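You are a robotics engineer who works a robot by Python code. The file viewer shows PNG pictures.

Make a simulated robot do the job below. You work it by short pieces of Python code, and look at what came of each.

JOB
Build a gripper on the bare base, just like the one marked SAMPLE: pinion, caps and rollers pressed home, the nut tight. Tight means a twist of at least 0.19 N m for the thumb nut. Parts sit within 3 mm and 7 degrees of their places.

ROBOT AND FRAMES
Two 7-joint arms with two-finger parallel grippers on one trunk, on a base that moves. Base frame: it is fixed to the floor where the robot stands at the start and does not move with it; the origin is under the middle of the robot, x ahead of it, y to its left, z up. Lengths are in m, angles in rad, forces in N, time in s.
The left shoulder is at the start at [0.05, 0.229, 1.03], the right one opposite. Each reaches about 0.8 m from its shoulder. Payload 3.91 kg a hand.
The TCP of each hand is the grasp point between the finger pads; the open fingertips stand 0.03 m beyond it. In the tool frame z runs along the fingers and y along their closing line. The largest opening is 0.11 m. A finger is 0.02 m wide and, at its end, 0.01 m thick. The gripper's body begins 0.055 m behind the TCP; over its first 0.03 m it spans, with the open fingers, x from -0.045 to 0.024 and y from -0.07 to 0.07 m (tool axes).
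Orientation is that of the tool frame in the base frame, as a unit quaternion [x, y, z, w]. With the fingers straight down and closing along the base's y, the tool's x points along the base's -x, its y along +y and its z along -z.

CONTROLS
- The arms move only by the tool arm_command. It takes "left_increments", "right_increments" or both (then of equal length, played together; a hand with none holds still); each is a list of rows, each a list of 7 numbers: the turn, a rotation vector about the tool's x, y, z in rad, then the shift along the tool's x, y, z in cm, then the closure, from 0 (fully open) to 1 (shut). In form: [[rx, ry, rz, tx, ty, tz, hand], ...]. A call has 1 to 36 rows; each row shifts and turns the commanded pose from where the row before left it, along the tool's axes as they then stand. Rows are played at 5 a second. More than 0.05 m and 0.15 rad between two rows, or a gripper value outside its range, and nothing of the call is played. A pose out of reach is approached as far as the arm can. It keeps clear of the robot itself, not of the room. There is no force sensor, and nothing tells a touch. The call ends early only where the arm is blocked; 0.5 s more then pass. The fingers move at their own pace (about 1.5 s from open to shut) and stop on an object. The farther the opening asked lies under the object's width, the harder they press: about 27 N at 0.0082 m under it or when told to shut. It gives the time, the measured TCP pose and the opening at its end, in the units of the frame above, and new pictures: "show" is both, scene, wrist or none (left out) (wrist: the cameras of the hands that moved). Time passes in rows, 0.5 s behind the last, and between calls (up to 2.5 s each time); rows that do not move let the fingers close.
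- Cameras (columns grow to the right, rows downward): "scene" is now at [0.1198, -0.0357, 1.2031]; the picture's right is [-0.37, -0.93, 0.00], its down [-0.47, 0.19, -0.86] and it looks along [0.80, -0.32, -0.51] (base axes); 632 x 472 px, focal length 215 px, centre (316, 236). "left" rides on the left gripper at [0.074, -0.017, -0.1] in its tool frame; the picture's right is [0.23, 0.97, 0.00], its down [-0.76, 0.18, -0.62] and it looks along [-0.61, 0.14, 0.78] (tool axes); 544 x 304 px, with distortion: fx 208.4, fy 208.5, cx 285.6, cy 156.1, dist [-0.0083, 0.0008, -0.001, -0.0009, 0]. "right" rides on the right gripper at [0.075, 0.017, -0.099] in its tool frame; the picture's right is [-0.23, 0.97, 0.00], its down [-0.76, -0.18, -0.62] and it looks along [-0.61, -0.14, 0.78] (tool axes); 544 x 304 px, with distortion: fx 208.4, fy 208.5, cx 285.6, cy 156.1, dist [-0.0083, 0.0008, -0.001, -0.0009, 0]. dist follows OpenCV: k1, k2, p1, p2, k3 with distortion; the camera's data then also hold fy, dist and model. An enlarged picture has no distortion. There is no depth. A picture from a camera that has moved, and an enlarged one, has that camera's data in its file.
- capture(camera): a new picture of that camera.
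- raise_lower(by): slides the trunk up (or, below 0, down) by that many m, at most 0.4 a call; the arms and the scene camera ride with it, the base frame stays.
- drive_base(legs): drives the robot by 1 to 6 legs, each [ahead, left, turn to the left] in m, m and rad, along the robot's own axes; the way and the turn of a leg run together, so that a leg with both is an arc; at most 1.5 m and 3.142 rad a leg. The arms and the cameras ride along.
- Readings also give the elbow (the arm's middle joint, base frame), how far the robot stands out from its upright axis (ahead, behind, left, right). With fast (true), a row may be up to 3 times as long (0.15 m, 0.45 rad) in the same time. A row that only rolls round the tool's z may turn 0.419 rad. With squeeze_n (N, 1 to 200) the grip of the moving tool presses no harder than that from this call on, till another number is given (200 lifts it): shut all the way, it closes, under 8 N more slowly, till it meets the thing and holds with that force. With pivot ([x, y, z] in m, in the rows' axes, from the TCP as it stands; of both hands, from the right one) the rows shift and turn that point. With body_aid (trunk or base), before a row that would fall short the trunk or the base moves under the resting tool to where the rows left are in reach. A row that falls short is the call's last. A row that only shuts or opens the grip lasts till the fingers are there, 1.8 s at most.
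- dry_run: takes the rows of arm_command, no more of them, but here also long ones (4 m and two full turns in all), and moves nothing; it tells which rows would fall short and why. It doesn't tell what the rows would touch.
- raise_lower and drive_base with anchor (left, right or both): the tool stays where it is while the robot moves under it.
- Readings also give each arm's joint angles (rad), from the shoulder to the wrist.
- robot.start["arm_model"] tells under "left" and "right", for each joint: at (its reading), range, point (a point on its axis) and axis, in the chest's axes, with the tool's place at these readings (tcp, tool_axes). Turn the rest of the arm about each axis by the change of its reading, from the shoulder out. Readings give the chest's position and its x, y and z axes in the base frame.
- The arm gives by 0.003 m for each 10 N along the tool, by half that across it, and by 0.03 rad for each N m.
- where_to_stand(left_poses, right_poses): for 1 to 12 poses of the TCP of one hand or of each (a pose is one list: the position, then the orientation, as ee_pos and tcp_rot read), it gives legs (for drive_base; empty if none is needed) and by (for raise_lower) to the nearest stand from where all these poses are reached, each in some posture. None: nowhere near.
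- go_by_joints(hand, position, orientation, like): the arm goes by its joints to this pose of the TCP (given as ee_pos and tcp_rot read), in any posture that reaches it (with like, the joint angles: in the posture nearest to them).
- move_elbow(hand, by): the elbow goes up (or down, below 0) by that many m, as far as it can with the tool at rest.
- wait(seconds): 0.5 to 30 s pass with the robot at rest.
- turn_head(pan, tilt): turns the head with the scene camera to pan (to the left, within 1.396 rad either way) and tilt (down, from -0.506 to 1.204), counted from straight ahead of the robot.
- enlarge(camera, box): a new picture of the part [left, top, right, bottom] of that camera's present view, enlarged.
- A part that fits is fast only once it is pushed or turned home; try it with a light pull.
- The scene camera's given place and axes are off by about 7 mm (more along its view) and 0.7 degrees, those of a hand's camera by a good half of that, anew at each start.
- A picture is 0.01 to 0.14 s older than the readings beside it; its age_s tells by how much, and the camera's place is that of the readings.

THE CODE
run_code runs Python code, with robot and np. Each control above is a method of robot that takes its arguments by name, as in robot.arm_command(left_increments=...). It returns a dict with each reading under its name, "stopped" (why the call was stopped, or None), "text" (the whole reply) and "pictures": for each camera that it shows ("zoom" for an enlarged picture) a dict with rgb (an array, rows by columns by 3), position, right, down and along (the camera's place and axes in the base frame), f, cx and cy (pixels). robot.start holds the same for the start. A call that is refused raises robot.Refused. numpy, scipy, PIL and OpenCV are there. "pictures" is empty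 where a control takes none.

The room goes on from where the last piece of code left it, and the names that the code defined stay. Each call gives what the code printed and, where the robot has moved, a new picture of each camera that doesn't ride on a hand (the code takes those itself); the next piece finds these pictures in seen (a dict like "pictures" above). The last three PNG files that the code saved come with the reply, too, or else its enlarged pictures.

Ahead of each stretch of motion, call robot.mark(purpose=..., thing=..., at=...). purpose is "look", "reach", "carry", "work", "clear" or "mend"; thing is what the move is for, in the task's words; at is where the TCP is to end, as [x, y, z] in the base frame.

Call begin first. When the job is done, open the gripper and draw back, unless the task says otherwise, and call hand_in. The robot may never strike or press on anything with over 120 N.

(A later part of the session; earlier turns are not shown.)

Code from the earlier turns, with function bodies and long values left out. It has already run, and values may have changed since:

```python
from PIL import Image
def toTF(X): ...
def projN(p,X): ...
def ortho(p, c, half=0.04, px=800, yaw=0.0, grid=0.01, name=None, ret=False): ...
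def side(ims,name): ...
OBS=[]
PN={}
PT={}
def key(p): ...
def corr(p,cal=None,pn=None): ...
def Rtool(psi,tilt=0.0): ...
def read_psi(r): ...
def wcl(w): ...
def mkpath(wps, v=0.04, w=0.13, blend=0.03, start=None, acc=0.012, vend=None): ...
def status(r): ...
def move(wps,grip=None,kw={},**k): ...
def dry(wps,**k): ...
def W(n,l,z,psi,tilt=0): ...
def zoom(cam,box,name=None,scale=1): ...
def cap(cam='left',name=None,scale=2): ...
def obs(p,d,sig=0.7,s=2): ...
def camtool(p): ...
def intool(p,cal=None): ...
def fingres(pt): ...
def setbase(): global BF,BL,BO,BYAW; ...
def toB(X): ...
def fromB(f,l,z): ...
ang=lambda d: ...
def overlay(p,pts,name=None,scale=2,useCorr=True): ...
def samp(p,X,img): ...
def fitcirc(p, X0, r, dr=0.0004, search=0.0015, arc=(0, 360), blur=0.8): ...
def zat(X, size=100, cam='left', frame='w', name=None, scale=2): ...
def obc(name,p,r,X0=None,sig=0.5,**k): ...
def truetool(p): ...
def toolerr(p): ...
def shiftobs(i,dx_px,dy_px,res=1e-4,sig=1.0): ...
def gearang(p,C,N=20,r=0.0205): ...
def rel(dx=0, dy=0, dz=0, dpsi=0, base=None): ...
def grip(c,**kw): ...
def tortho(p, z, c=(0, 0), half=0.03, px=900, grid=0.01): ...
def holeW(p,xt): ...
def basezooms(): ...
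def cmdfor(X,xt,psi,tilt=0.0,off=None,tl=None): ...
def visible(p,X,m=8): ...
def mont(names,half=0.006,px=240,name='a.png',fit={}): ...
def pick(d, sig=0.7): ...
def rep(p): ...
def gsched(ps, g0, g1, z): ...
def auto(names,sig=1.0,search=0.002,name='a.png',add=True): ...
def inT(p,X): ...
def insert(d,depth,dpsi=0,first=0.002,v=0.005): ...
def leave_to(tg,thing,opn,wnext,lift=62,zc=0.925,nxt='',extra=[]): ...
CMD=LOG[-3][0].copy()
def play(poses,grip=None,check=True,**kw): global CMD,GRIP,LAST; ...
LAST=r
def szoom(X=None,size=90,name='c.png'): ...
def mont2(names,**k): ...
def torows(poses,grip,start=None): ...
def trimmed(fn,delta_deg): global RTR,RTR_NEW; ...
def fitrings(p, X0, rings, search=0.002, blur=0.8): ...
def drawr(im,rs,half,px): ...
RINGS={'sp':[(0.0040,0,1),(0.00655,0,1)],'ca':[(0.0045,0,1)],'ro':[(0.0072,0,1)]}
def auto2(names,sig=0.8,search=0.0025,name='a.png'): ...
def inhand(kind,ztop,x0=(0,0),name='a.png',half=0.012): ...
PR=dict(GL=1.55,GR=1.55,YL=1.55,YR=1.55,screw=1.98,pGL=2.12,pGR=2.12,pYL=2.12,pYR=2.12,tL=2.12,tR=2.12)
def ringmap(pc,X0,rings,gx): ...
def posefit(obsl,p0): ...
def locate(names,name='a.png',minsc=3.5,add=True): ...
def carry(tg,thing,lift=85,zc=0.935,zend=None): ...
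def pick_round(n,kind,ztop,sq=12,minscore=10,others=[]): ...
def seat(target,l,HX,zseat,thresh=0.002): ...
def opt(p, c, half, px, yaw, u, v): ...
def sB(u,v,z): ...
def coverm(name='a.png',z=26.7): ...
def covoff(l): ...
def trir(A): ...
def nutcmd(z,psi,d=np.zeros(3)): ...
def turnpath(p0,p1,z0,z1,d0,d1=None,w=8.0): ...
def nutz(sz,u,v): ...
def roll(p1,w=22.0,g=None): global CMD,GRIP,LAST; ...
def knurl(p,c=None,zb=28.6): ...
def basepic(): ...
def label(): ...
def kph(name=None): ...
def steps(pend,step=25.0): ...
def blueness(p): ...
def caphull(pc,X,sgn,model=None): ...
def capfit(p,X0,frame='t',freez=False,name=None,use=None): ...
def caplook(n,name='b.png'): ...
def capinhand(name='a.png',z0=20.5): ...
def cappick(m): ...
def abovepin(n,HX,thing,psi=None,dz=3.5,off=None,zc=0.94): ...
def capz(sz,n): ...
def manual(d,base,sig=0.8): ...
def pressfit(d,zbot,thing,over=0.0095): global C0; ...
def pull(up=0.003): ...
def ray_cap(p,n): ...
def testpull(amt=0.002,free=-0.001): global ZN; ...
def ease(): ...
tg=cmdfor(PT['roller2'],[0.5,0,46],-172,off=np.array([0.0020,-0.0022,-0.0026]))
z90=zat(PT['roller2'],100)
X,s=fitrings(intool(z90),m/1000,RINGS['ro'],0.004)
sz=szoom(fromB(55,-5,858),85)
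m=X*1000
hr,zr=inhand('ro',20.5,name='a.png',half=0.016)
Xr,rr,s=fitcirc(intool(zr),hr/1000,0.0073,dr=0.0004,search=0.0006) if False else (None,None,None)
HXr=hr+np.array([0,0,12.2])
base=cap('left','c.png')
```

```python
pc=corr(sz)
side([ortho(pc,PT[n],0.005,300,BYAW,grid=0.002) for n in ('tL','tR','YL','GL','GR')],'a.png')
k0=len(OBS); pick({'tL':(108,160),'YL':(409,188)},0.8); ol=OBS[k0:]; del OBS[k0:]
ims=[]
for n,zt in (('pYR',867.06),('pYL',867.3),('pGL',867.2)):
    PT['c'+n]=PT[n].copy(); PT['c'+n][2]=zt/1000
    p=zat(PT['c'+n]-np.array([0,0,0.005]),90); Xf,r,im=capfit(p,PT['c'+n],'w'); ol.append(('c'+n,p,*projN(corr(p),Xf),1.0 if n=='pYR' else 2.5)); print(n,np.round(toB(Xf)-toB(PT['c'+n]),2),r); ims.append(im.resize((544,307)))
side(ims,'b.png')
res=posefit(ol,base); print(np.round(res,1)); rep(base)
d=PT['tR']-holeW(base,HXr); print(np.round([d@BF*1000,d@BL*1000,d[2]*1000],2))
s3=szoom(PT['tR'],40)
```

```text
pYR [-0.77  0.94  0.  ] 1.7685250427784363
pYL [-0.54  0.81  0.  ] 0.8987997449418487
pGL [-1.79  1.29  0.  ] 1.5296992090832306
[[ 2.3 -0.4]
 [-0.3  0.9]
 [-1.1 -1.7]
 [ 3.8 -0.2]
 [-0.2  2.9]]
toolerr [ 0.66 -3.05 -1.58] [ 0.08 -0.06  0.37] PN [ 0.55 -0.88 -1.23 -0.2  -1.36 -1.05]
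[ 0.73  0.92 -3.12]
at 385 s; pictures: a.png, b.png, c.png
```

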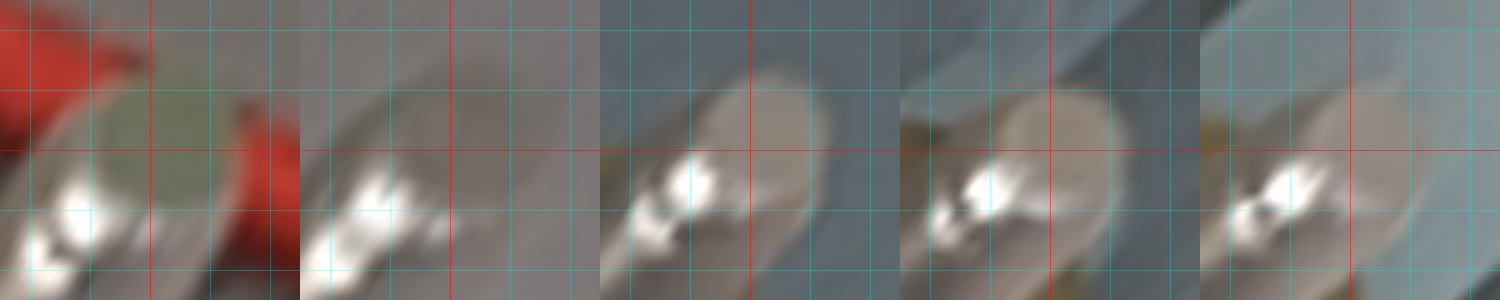

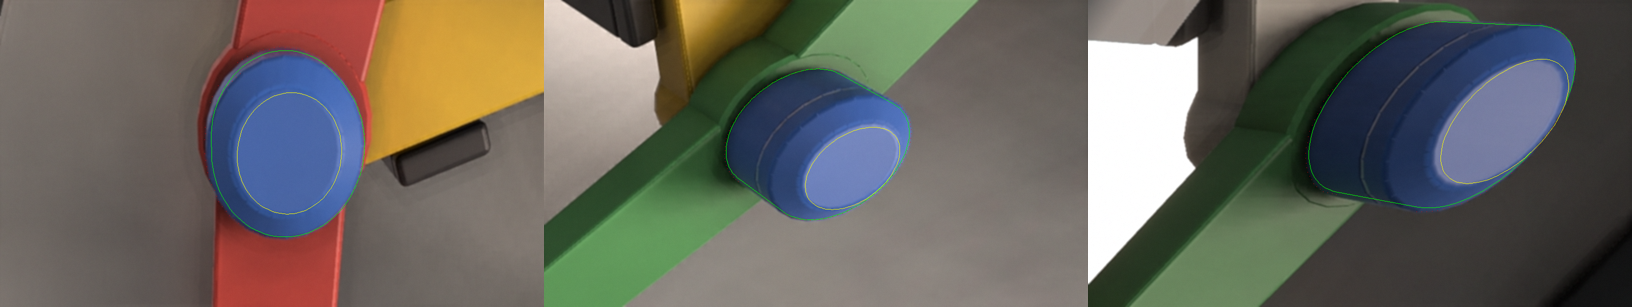

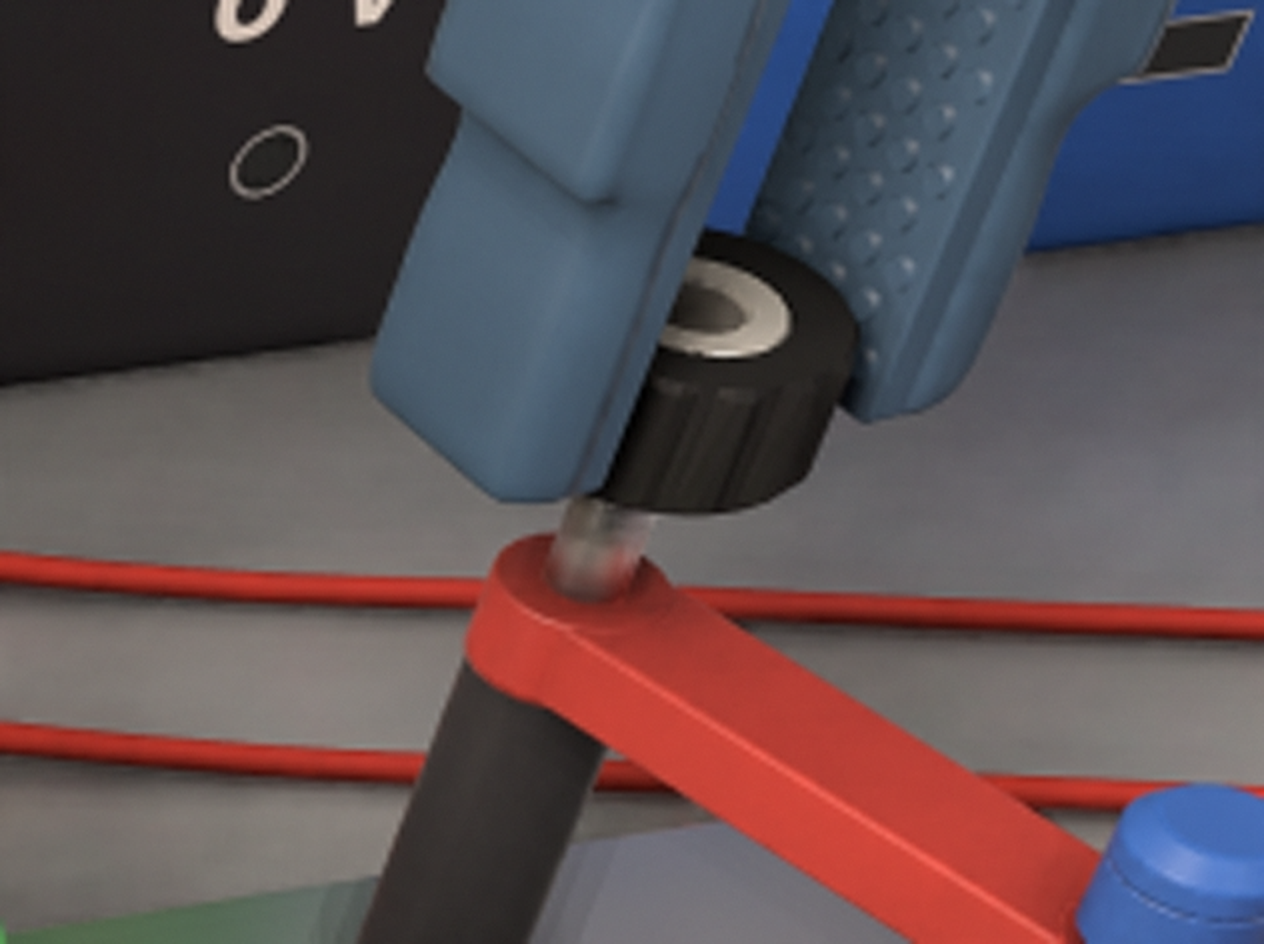

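```python
pressfit(d,holeW(base,HXr)[2],'roller',0.0105)
_=inhand('ro',20.5,name='a.png',half=0.016)
sP=szoom(PT['tR']-np.array([0,0,0.008]),40,'c.png')
```

```text
t 386.0 stopped None | pos [0.7272, -0.5884, 0.8887] err mm [ 0.3 -2.8 -1.1] rot deg [-0.1   0.12  0.19] w 0.0248 
  q [1.562, 0.463, -1.368, 0.932, -1.696, 1.723, -1.522] elbowTF [ 0.823 -0.049  1.035] chest [0.3475, -0.0552, 1.0336]
t 387.2 stopped None | pos [0.727, -0.5885, 0.8867] err mm [ 0.1 -2.9  7.4] rot deg [-0.46  0.04  0.41] w 0.0248 
  q [1.557, 0.463, -1.368, 0.932, -1.7, 1.714, -1.522] elbowTF [ 0.821 -0.052  1.033] chest [0.347, -0.0533, 1.0333]
in hand [ 1.27  0.06 20.5 ] score 7.6
at 387 s; pictures: scene, a.png, c.png
```

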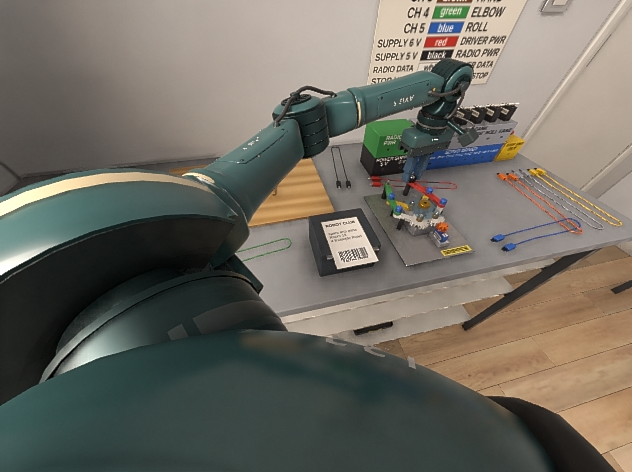

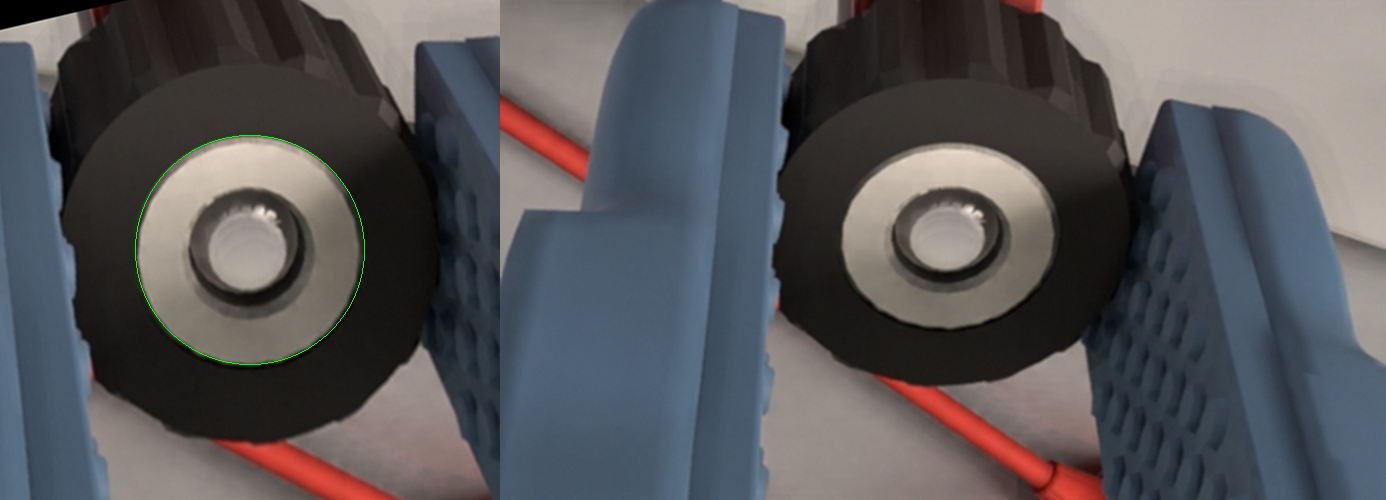

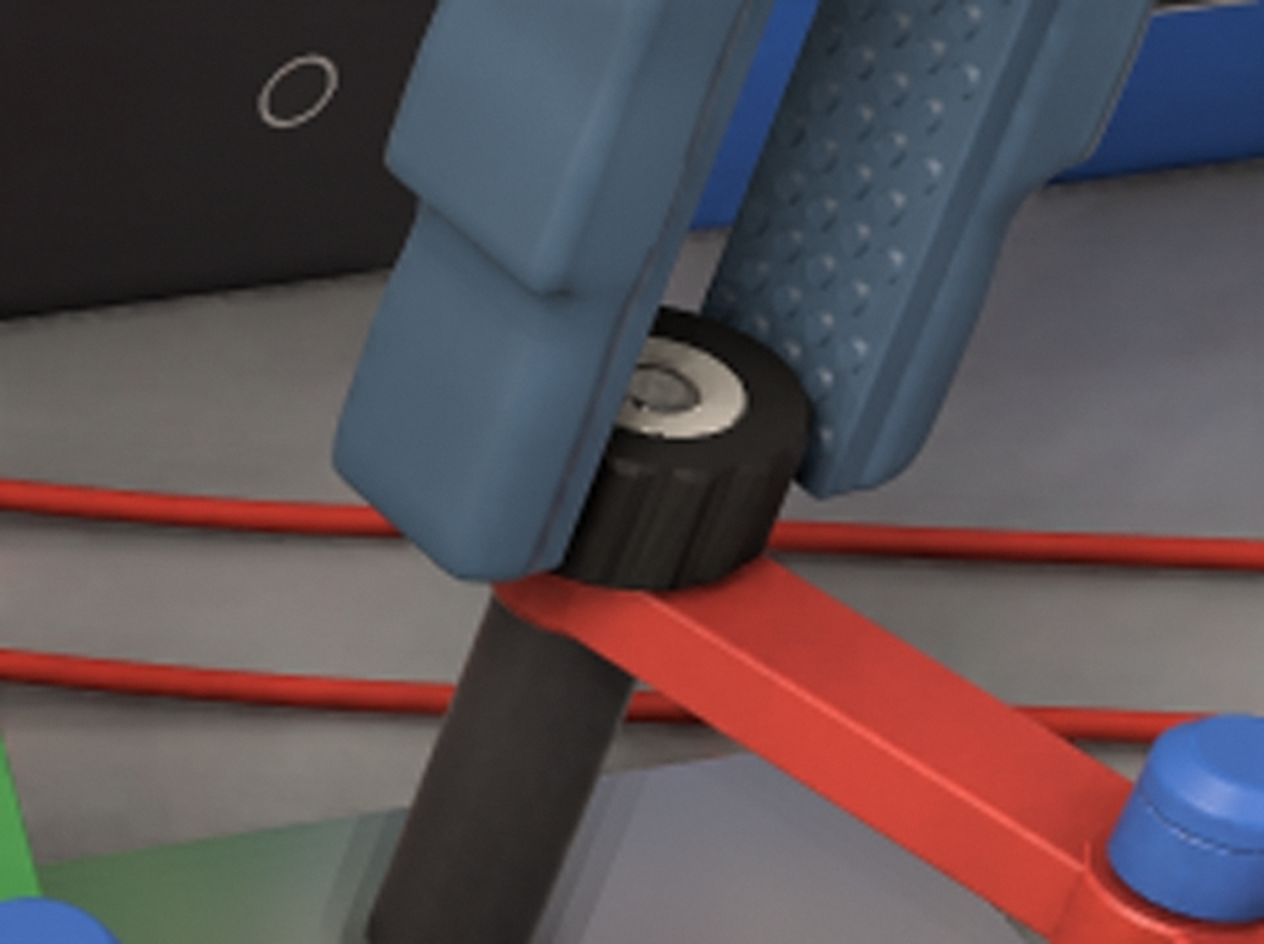

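```python
testpull(0.0014,free=-0.0018)
_=inhand('ro',20.5,name='a.png',half=0.016)
sQ=szoom(PT['tR']-np.array([0,0,0.008]),40,'c.png')
```

```text
t 388.4 stopped None | pos [0.7269, -0.5887, 0.8869] err mm [ 0.  -3.1 -3. ] rot deg [-0.12 -0.1   0.3 ] w 0.0248 
  q [1.56, 0.461, -1.368, 0.93, -1.696, 1.721, -1.522] elbowTF [ 0.819 -0.053  1.033] chest [0.3468, -0.0544, 1.0332]
in hand [ 1.24  0.06 20.5 ] score 7.5
at 388 s; pictures: scene, a.png, c.png
```

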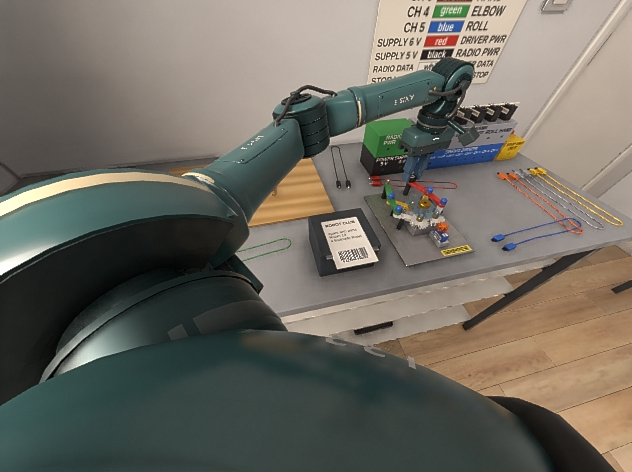

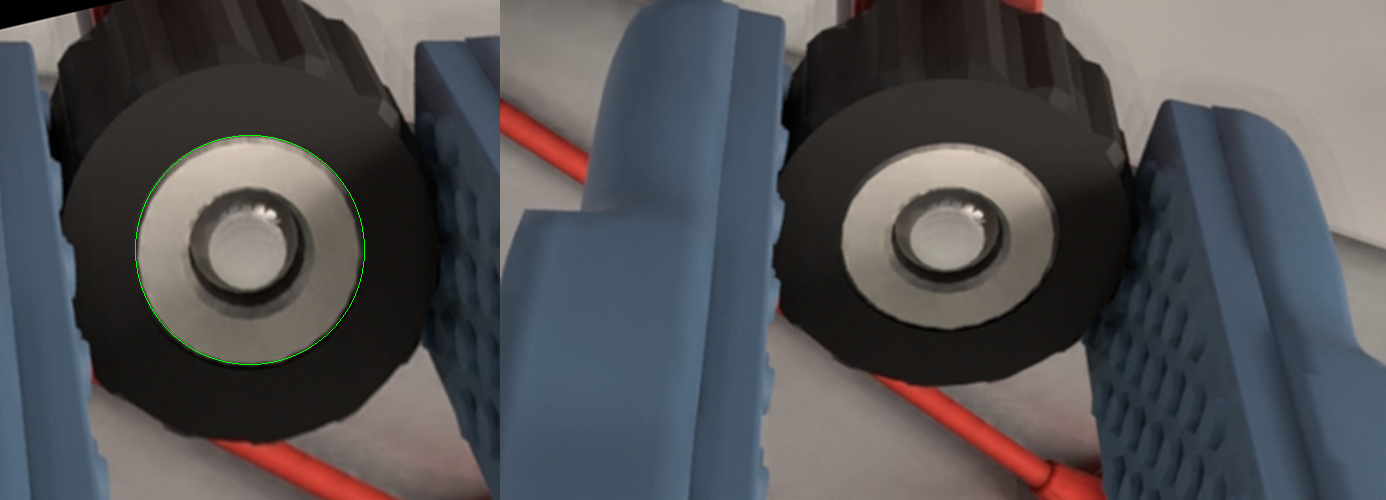

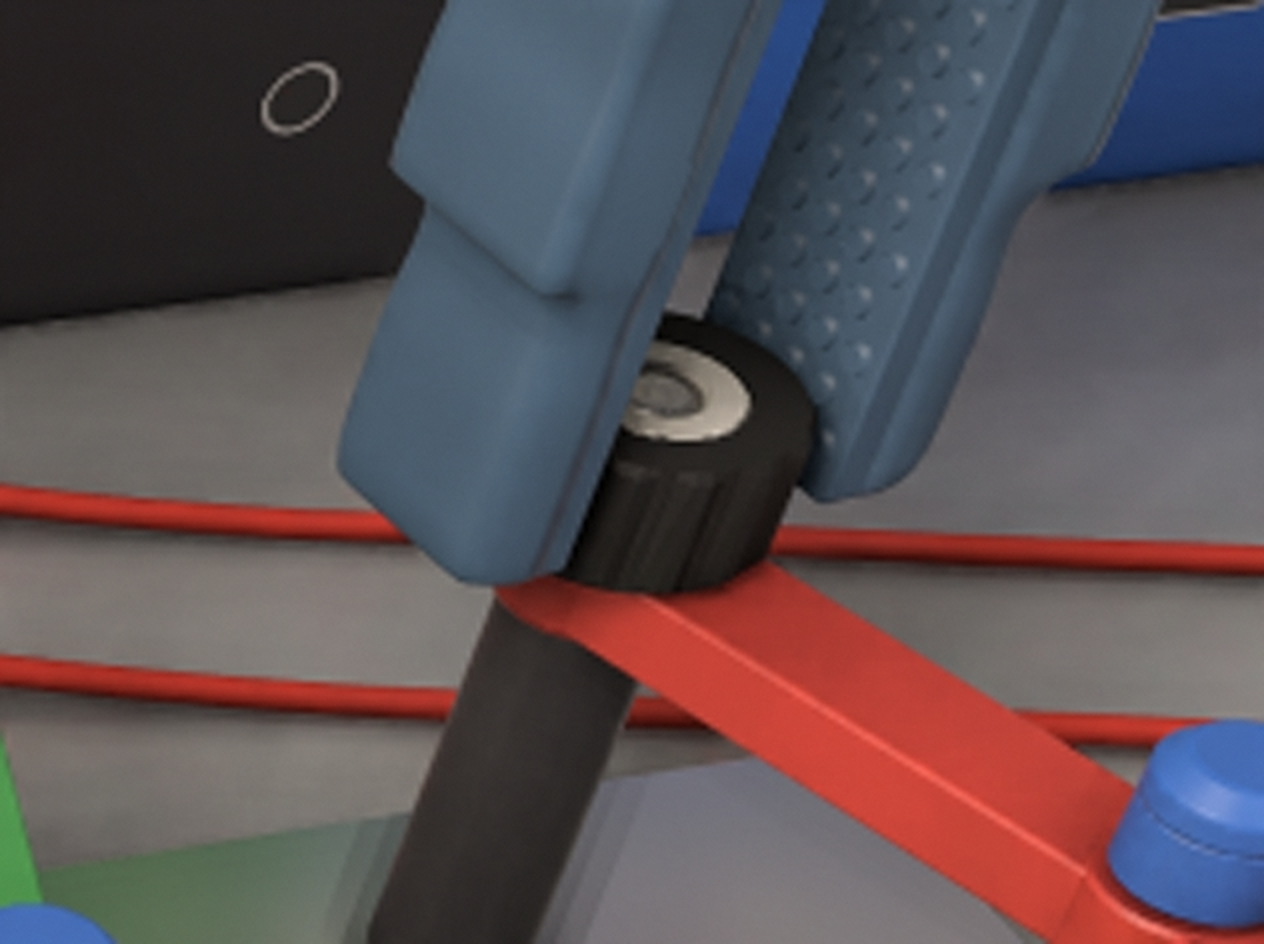

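```python
move([rel(dz=0.8)],v=0.002,acc=0.002)
_=inhand('ro',20.5,name='a.png',half=0.016)
sQ=szoom(PT['tR']-np.array([0,0,0.008]),40,'c.png')
```

```text
t 389.4 stopped None | pos [0.7268, -0.5894, 0.8873] err mm [-0.1 -3.8 -3.4] rot deg [-0.13 -0.22  0.3 ] w 0.0248 
  q [1.562, 0.461, -1.37, 0.93, -1.696, 1.723, -1.522] elbowTF [ 0.822 -0.053  1.034] chest [0.347, -0.0545, 1.0333]
in hand [ 1.24  0.06 20.5 ] score 7.7
at 389 s; pictures: scene, a.png, c.png
```

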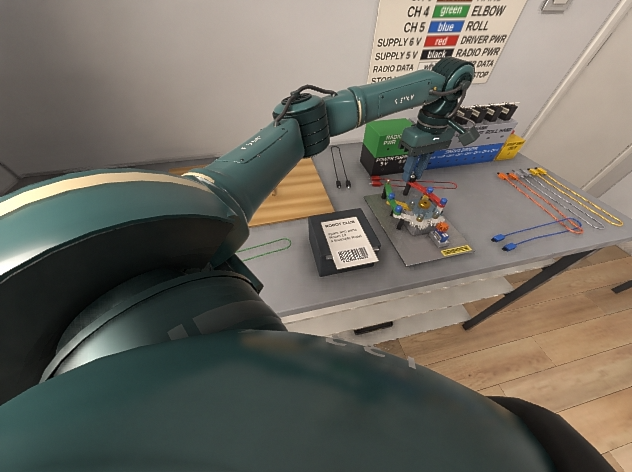

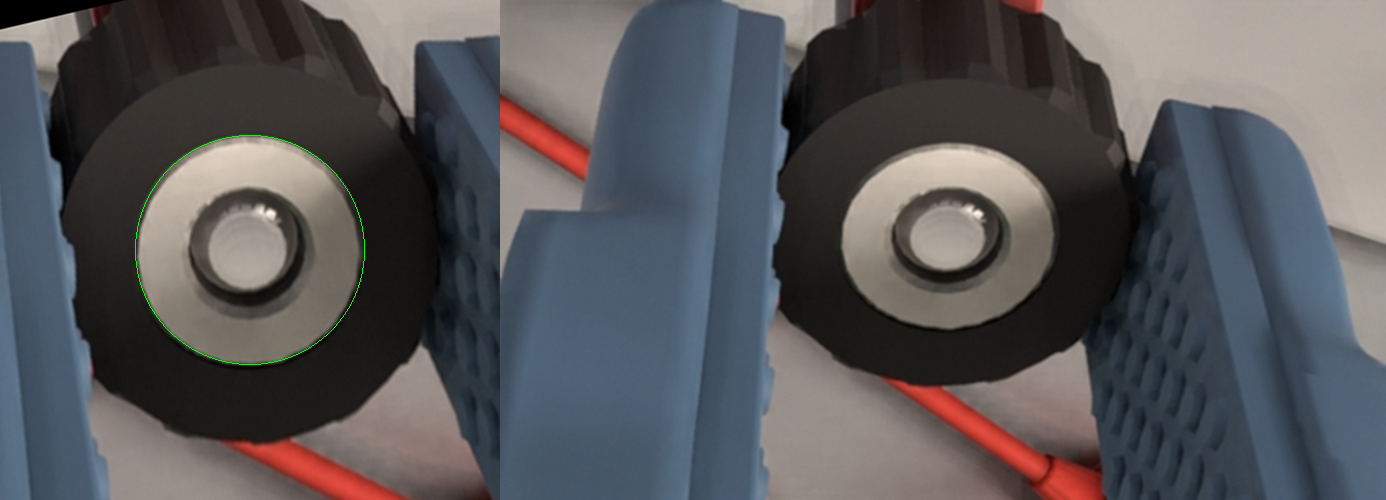

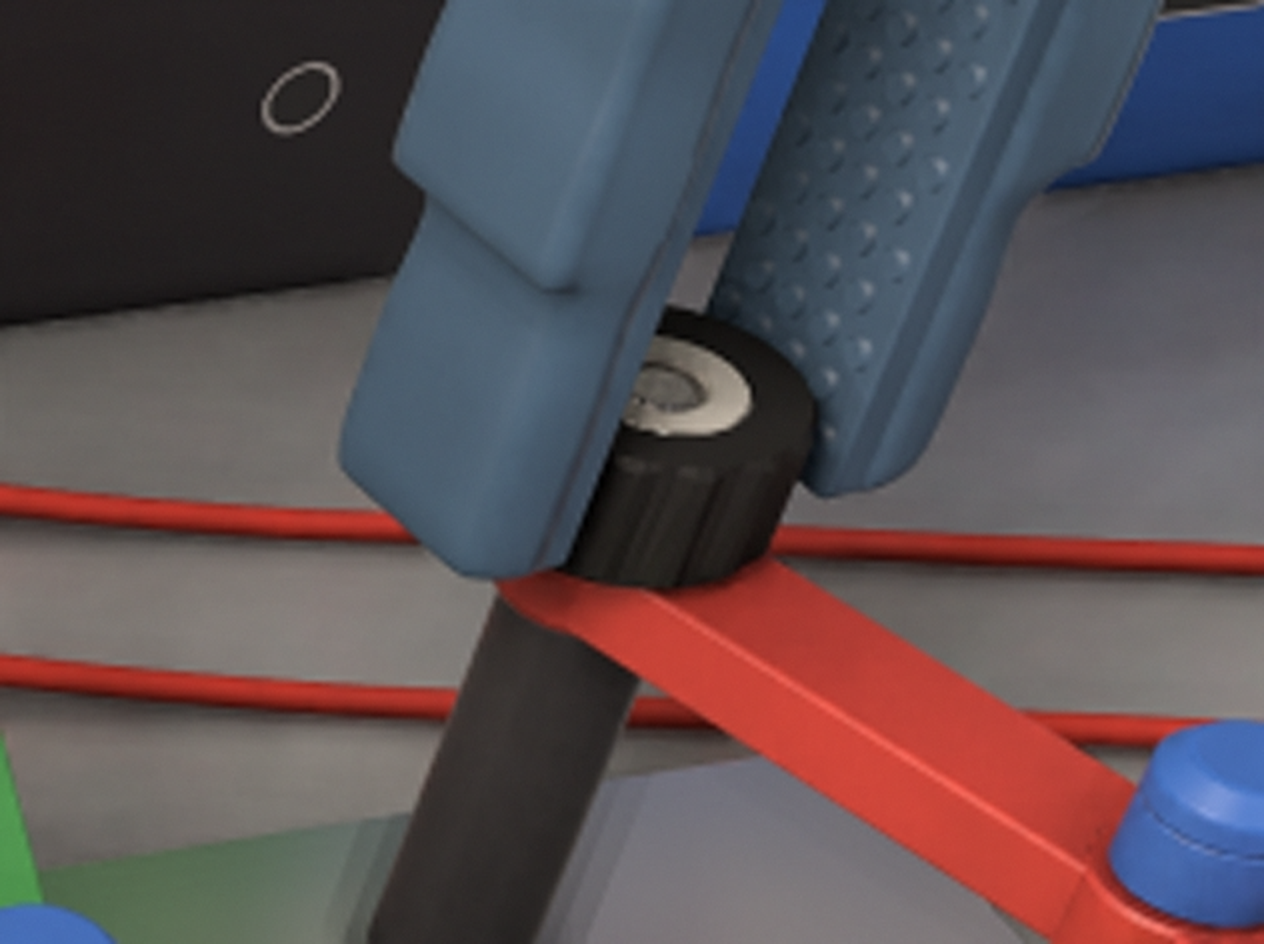

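```python
ZN=0.8893; ease()
tg=cmdfor(PT['roller1'],[0.5,0,46],-172,off=np.array([0.0035,-0.0022,-0.0030])); print(tg)
leave_to(tg,'roller',0.034,0.042,lift=50,zc=0.93,nxt='roller')
g91=cap('left','a.png'); z91=zat(PT['roller1'],100); m=inT(z91,PT['roller1'])
X,s=fitrings(intool(z91),m/1000,RINGS['ro'],0.004); print(m,X*1000,s)
drawr(tortho(z91,X[2]*1000,X[:2]*1000,0.018,720,grid=0),[0.0073,0.0125,0.0038],0.018,720).save('b.png')
sz=szoom(fromB(75,-5,858),85)
for n in ('pYL','pYR','pGR','pGL'): capz(zat(PT[n],40,'scene'),n)
```

```text
t 390.1 stopped None | pos [0.7268, -0.5903, 0.8872] err mm [-0.1 -4.7 -1.8] rot deg [-0.12 -0.1   0.3 ] w 0.0248 
  q [1.562, 0.456, -1.37, 0.923, -1.696, 1.723, -1.524] elbowTF [ 0.819 -0.052  1.036] chest [0.347, -0.0545, 1.0333]
[   0.9042    0.0155    0.8697 -172.        0.    ]
t 390.6 stopped None | pos [0.7268, -0.5904, 0.8873] err mm [-0.1 -4.8 -1.7] rot deg [-0.12 -0.1   0.3 ] w 0.0342 
  q [1.562, 0.456, -1.37, 0.923, -1.696, 1.723, -1.524] elbowTF [ 0.819 -0.052  1.036] chest [0.3469, -0.0545, 1.0333]
22 rows: every row is in reach
t 395.5 stopped None | pos [0.9036, 0.0134, 0.8647] err mm [-0.6 -2.1 -5. ] rot deg [-0.12 -0.1   0.3 ] w 0.0415 
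  q [1.56, 2.543, -1.482, 2.14, -1.517, 1.634, -2.382] elbowTF [0.6   0.437 1.033] chest [0.3464, -0.0545, 1.0309]
[-4.1546  0.8901 45.3382] [-3.5053  0.7552 45.3382] 8.817696045050148
pYL cap top [ 78.2   52.15 867.63] pin [ 78.41  52.43 861.45] 0.54
pYR cap top [ 78.11 -52.39 867.02] pin [ 78.17 -52.33 861.32] 0.66
pGR cap top [ 31.53 -58.9  867.06] pin [ 31.78 -58.7  861.36] 0.76
pGL cap top [ 32.02  57.69 867.2 ] pin [ 32.4   58.14 861.39] 0.5
at 395 s; pictures: scene, a.png, b.png, c.png
```

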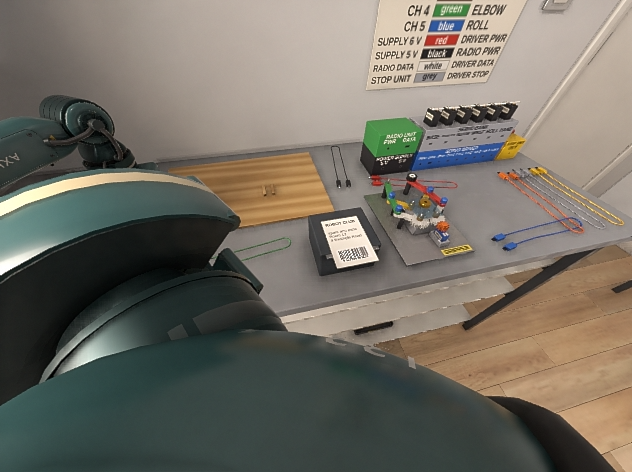

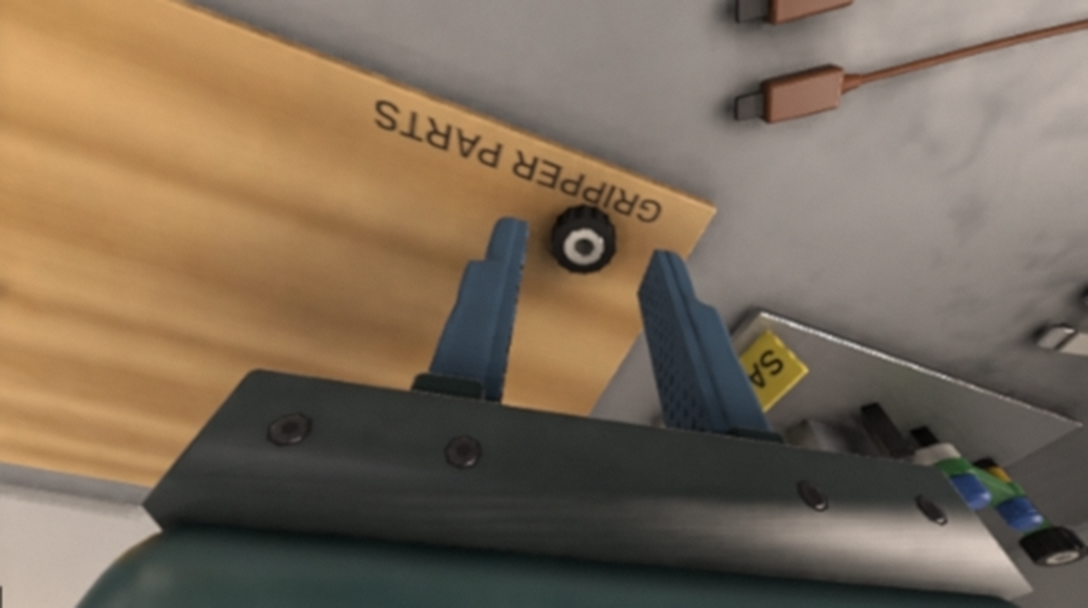

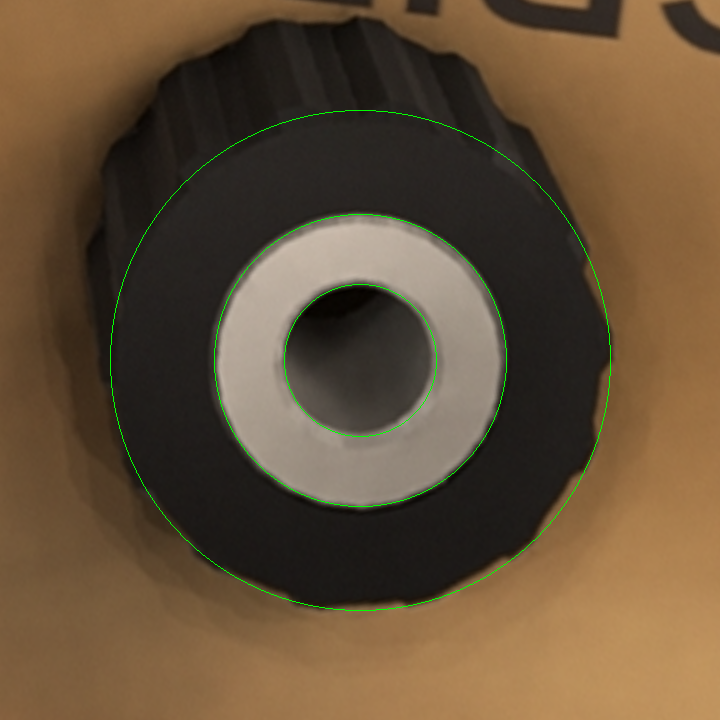

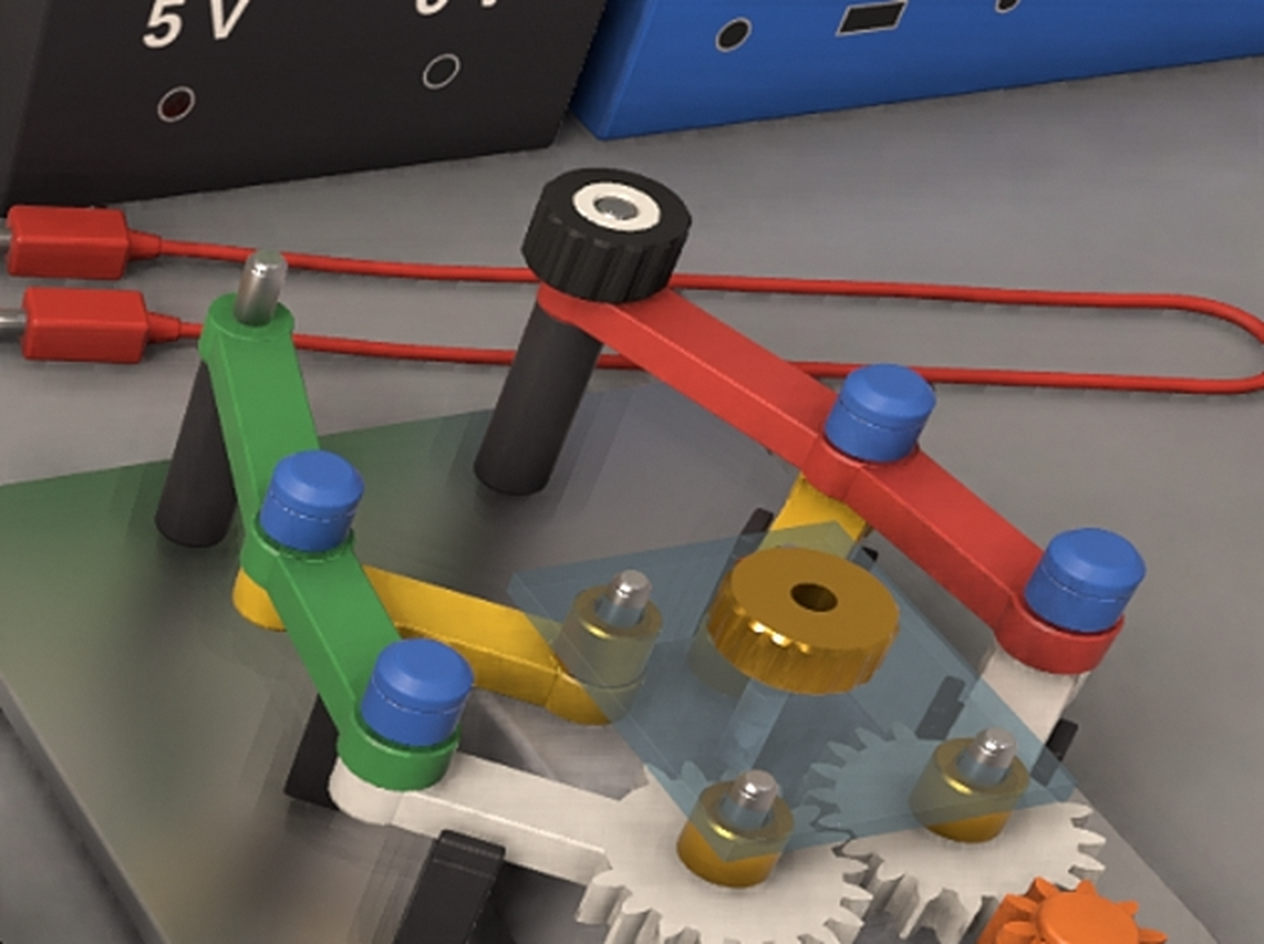

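```python
side([ortho(corr(zat(PT[n],40,'scene')),PT[n],0.009 if n=='tR' else 0.005,300,BYAW,grid=0.002) for n in ('tL','tR','YL','GL','GR')],'d.png')
m=X*1000
move([rel(m[0]-0.8,m[1],-(m[2]-20.5))],v=0.012,acc=0.005,vend=0.004)
grip(1.0,squeeze_n=200)
hr,zr=inhand('ro',20.5,name='a.png',half=0.016)
HXr=hr+np.array([0,0,12.2]); assert np.linalg.norm(HXr[:2])<2.2
OFFB2=np.array([0.0009,-0.0028,-0.0014])
abovepin('tL',HXr,'roller',psi=-172,zc=0.945)
base=cap('left','c.png'); PN.pop(key(base),None)
print([n for n in PT if n in PR and visible(base,PT[n],10)])
mont2(['tR','YL','YR','nuttop'],half=0.008,px=480,name='b.png')
```

```text
t 396.5 stopped None | pos [0.9073, 0.0142, 0.8407] err mm [-1.3 -1.4 -4.2] rot deg [-0.12 -0.1   0.3 ] w 0.0415 
  q [1.569, 2.536, -1.569, 2.126, -1.567, 1.569, -2.391] elbowTF [0.604 0.439 1.032] chest [0.3466, -0.0546, 1.0308]
t 397.3 stopped None | pos [0.9074, 0.0136, 0.8408] err mm [-1.2 -2.  -4.1] rot deg [-0.13 -0.22  0.3 ] w 0.0241 
  q [1.569, 2.539, -1.569, 2.129, -1.567, 1.567, -2.391] elbowTF [0.604 0.439 1.032] chest [0.3465, -0.0545, 1.0308]
in hand [ 0.48 -0.18 20.5 ] score 7.7
t 401.9 stopped None | pos [0.7433, -0.5249, 0.9018] err mm [-1.8 -2.7 -2.4] rot deg [-0.13 -0.22  0.3 ] w 0.0241 
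  q [1.574, 0.709, -1.367, 1.302, -1.625, 1.768, -1.393] elbowTF [0.857 0.016 1.035] chest [0.3465, -0.0543, 1.0292]
['pYL', 'tL', 'tR']
at 402 s; pictures: scene, a.png, c.png, b.png
```

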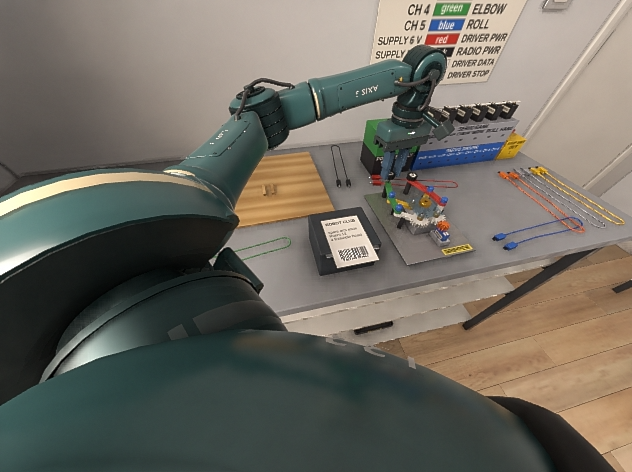

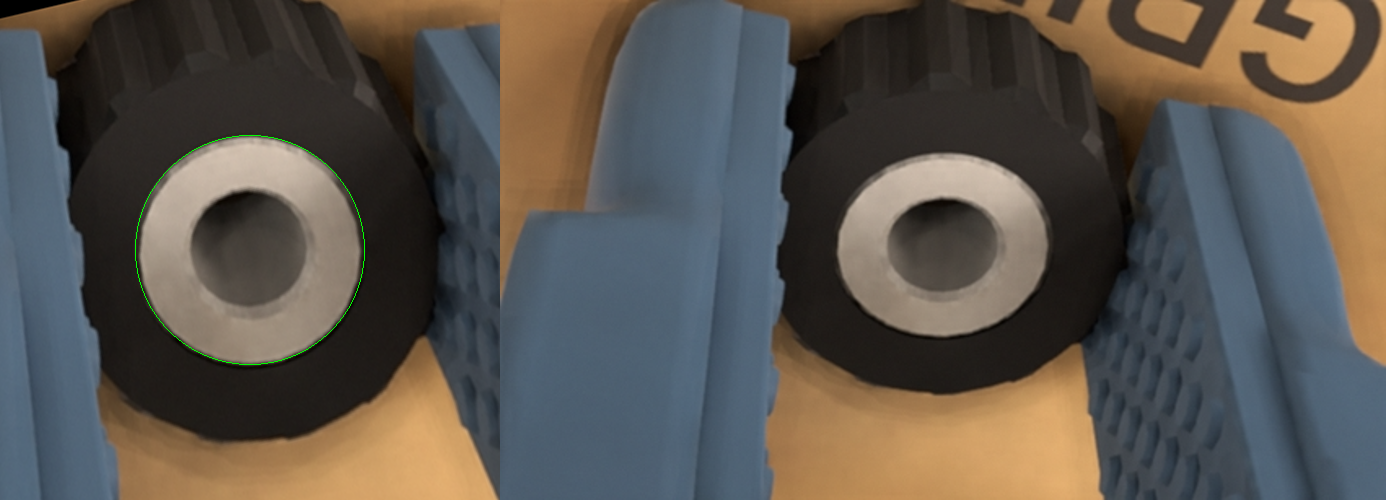

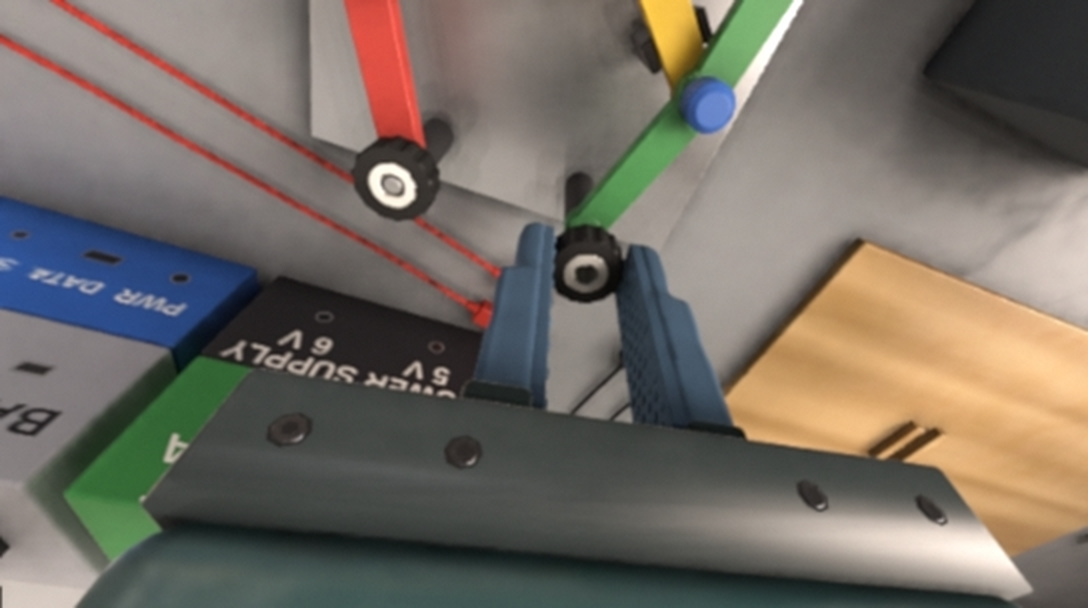

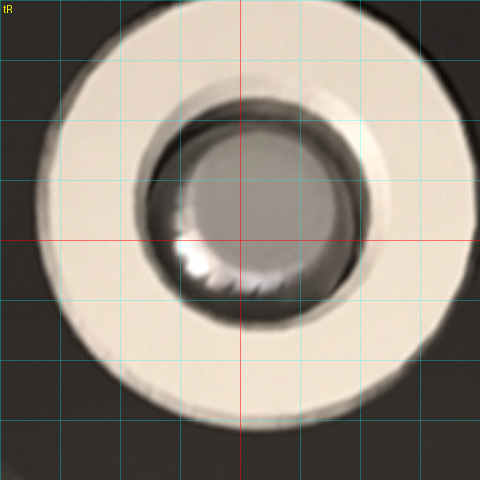

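View d.png

```text
The path d.png is not an absolute path, it should start with `/`. Maybe you meant /d.png?
```

```python
Image.open('d.png').save('a.png')
k0=len(OBS); pick({'tR':(261,206)},1.5); ol=OBS[k0:]; del OBS[k0:]
n='pYL'; p=zat(PT['c'+n]-np.array([0,0,0.005]),90); Xf,r,im=capfit(p,PT['c'+n],'w'); ol.append(('c'+n,p,*projN(corr(p),Xf),1.0)); print(n,np.round(toB(Xf)-toB(PT['c'+n]),2),r)
im2=ortho(corr(p),PT['c'+n],0.012,614,BYAW,grid=0.002); side([im,im2],'b.png'); WYL=p
res=posefit(ol,base); print(np.round(res,1)); rep(base)
d=PT['tL']-holeW(base,HXr); print(np.round([d@BF*1000,d@BL*1000,d[2]*1000],2))
s3=szoom(PT['tL'],40)
```

```text
pYL [ 0.95 -0.55  0.  ] 0.6177739217260538
[[ 0.1 -0.1]
 [ 0.   0. ]]
toolerr [ 0.48 -1.67 -1.52] [ 0.09 -0.04  0.31] PN [-0.65  0.78 -0.23  0.63  0.54 -0.01]
[ 0.75 -0.95 -3.38]
at 402 s; pictures: a.png, b.png, c.png
```

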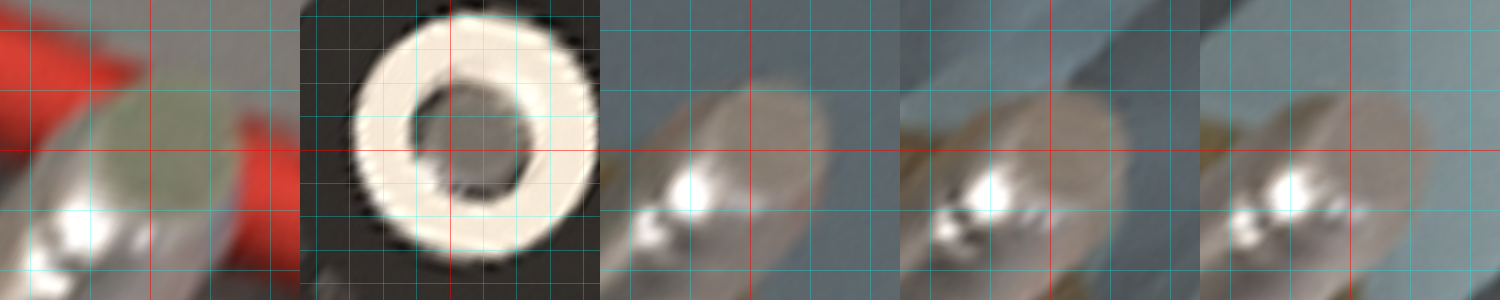

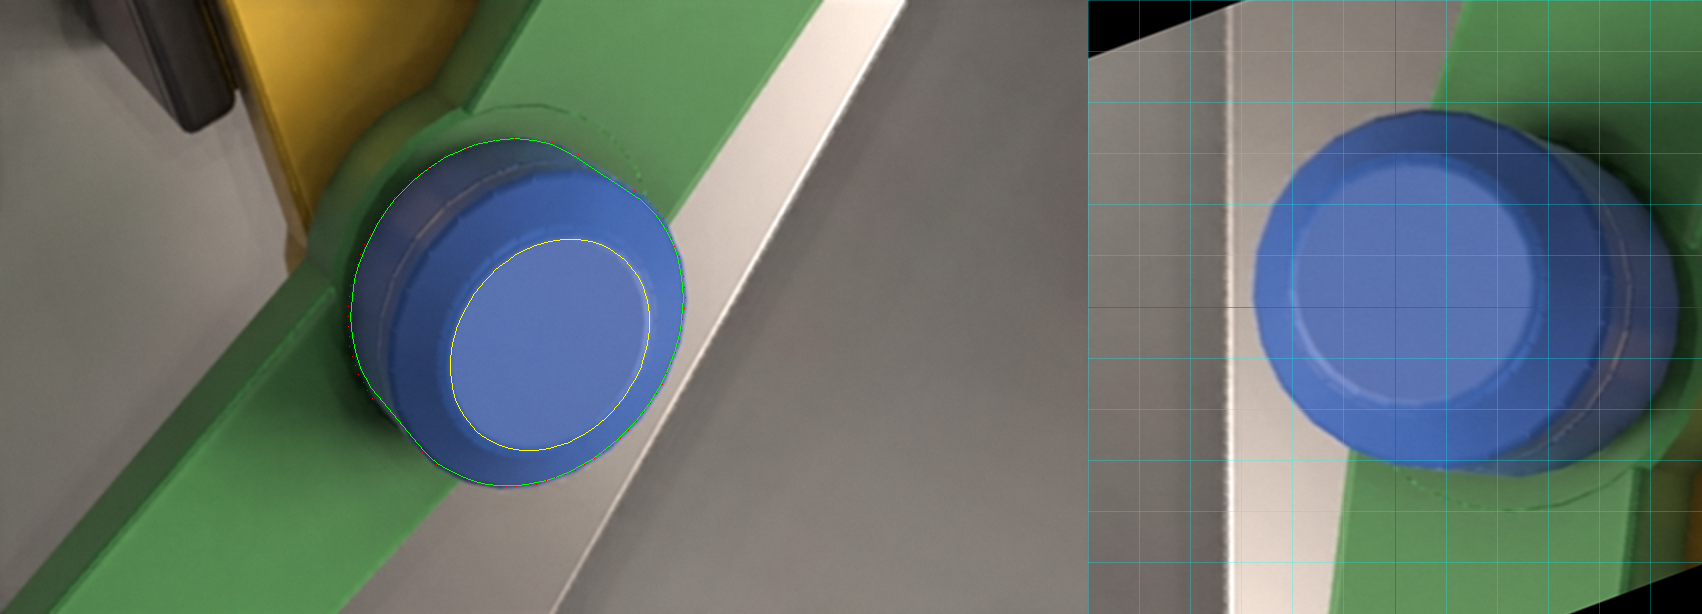

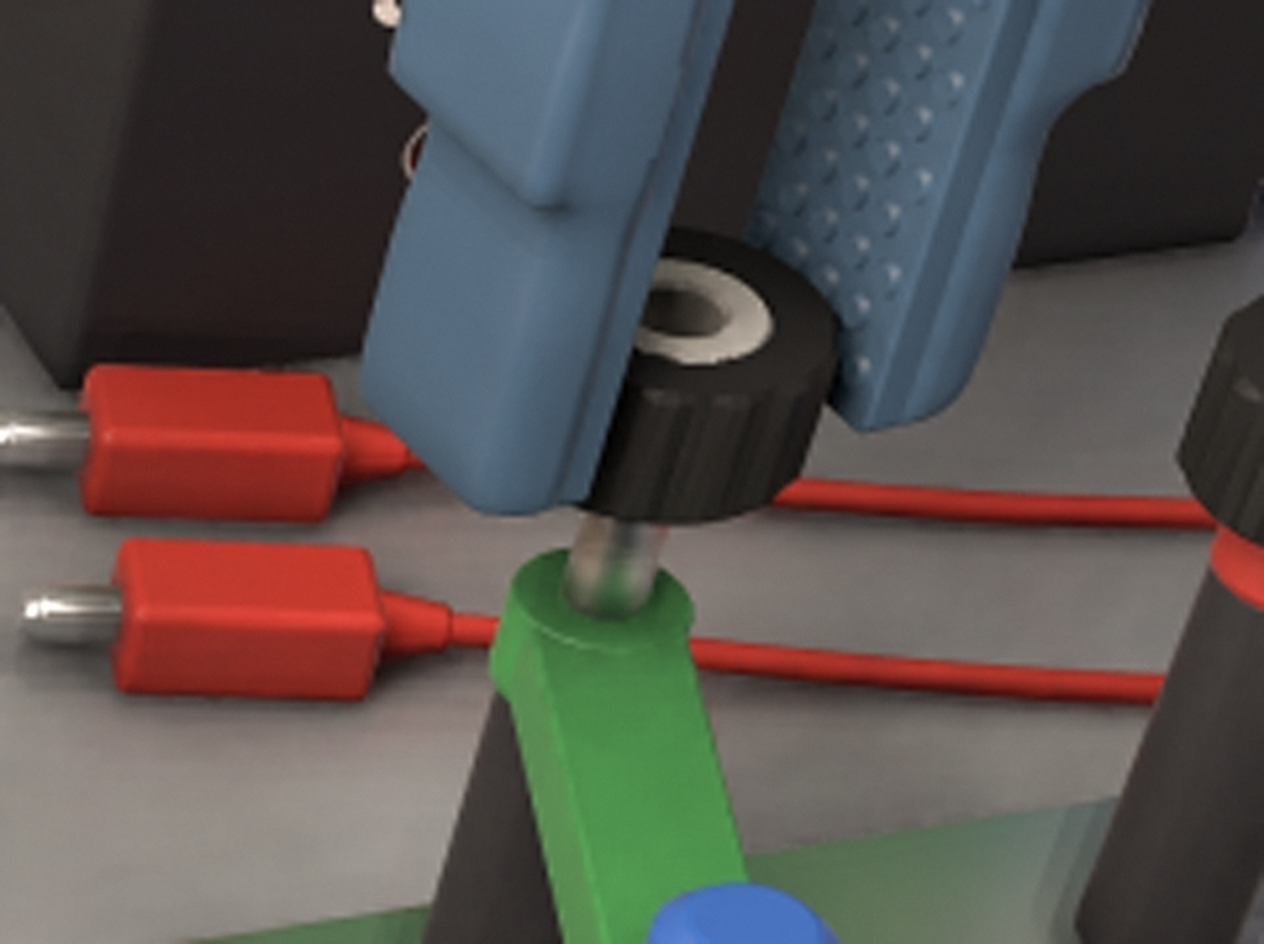

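```python
d=BF*0.0006-BL*0.00065+np.array([0,0,d[2]])
pressfit(d,holeW(base,HXr)[2],'roller',0.0105)
_=inhand('ro',20.5,name='a.png',half=0.016)
sP=szoom(PT['tL']-np.array([0,0,0.008]),40,'c.png')
```

```text
t 403.5 stopped None | pos [0.7469, -0.5261, 0.8884] err mm [ 1.4 -3.2 -1.3] rot deg [-0.24 -0.1   0.3 ] w 0.0241 
  q [1.55, 0.71, -1.374, 1.304, -1.635, 1.742, -1.396] elbowTF [0.857 0.017 1.027] chest [0.3462, -0.054, 1.0292]
t 404.6 stopped None | pos [0.7455, -0.5247, 0.8882] err mm [-0.  -1.8  9. ] rot deg [-0.47 -0.08  0.3 ] w 0.0241 
  q [1.545, 0.712, -1.372, 1.307, -1.639, 1.735, -1.395] elbowTF [0.86  0.017 1.027] chest [0.3466, -0.0537, 1.0297]
in hand [ 0.41 -0.13 20.5 ] score 6.9
at 405 s; pictures: scene, a.png, c.png
```

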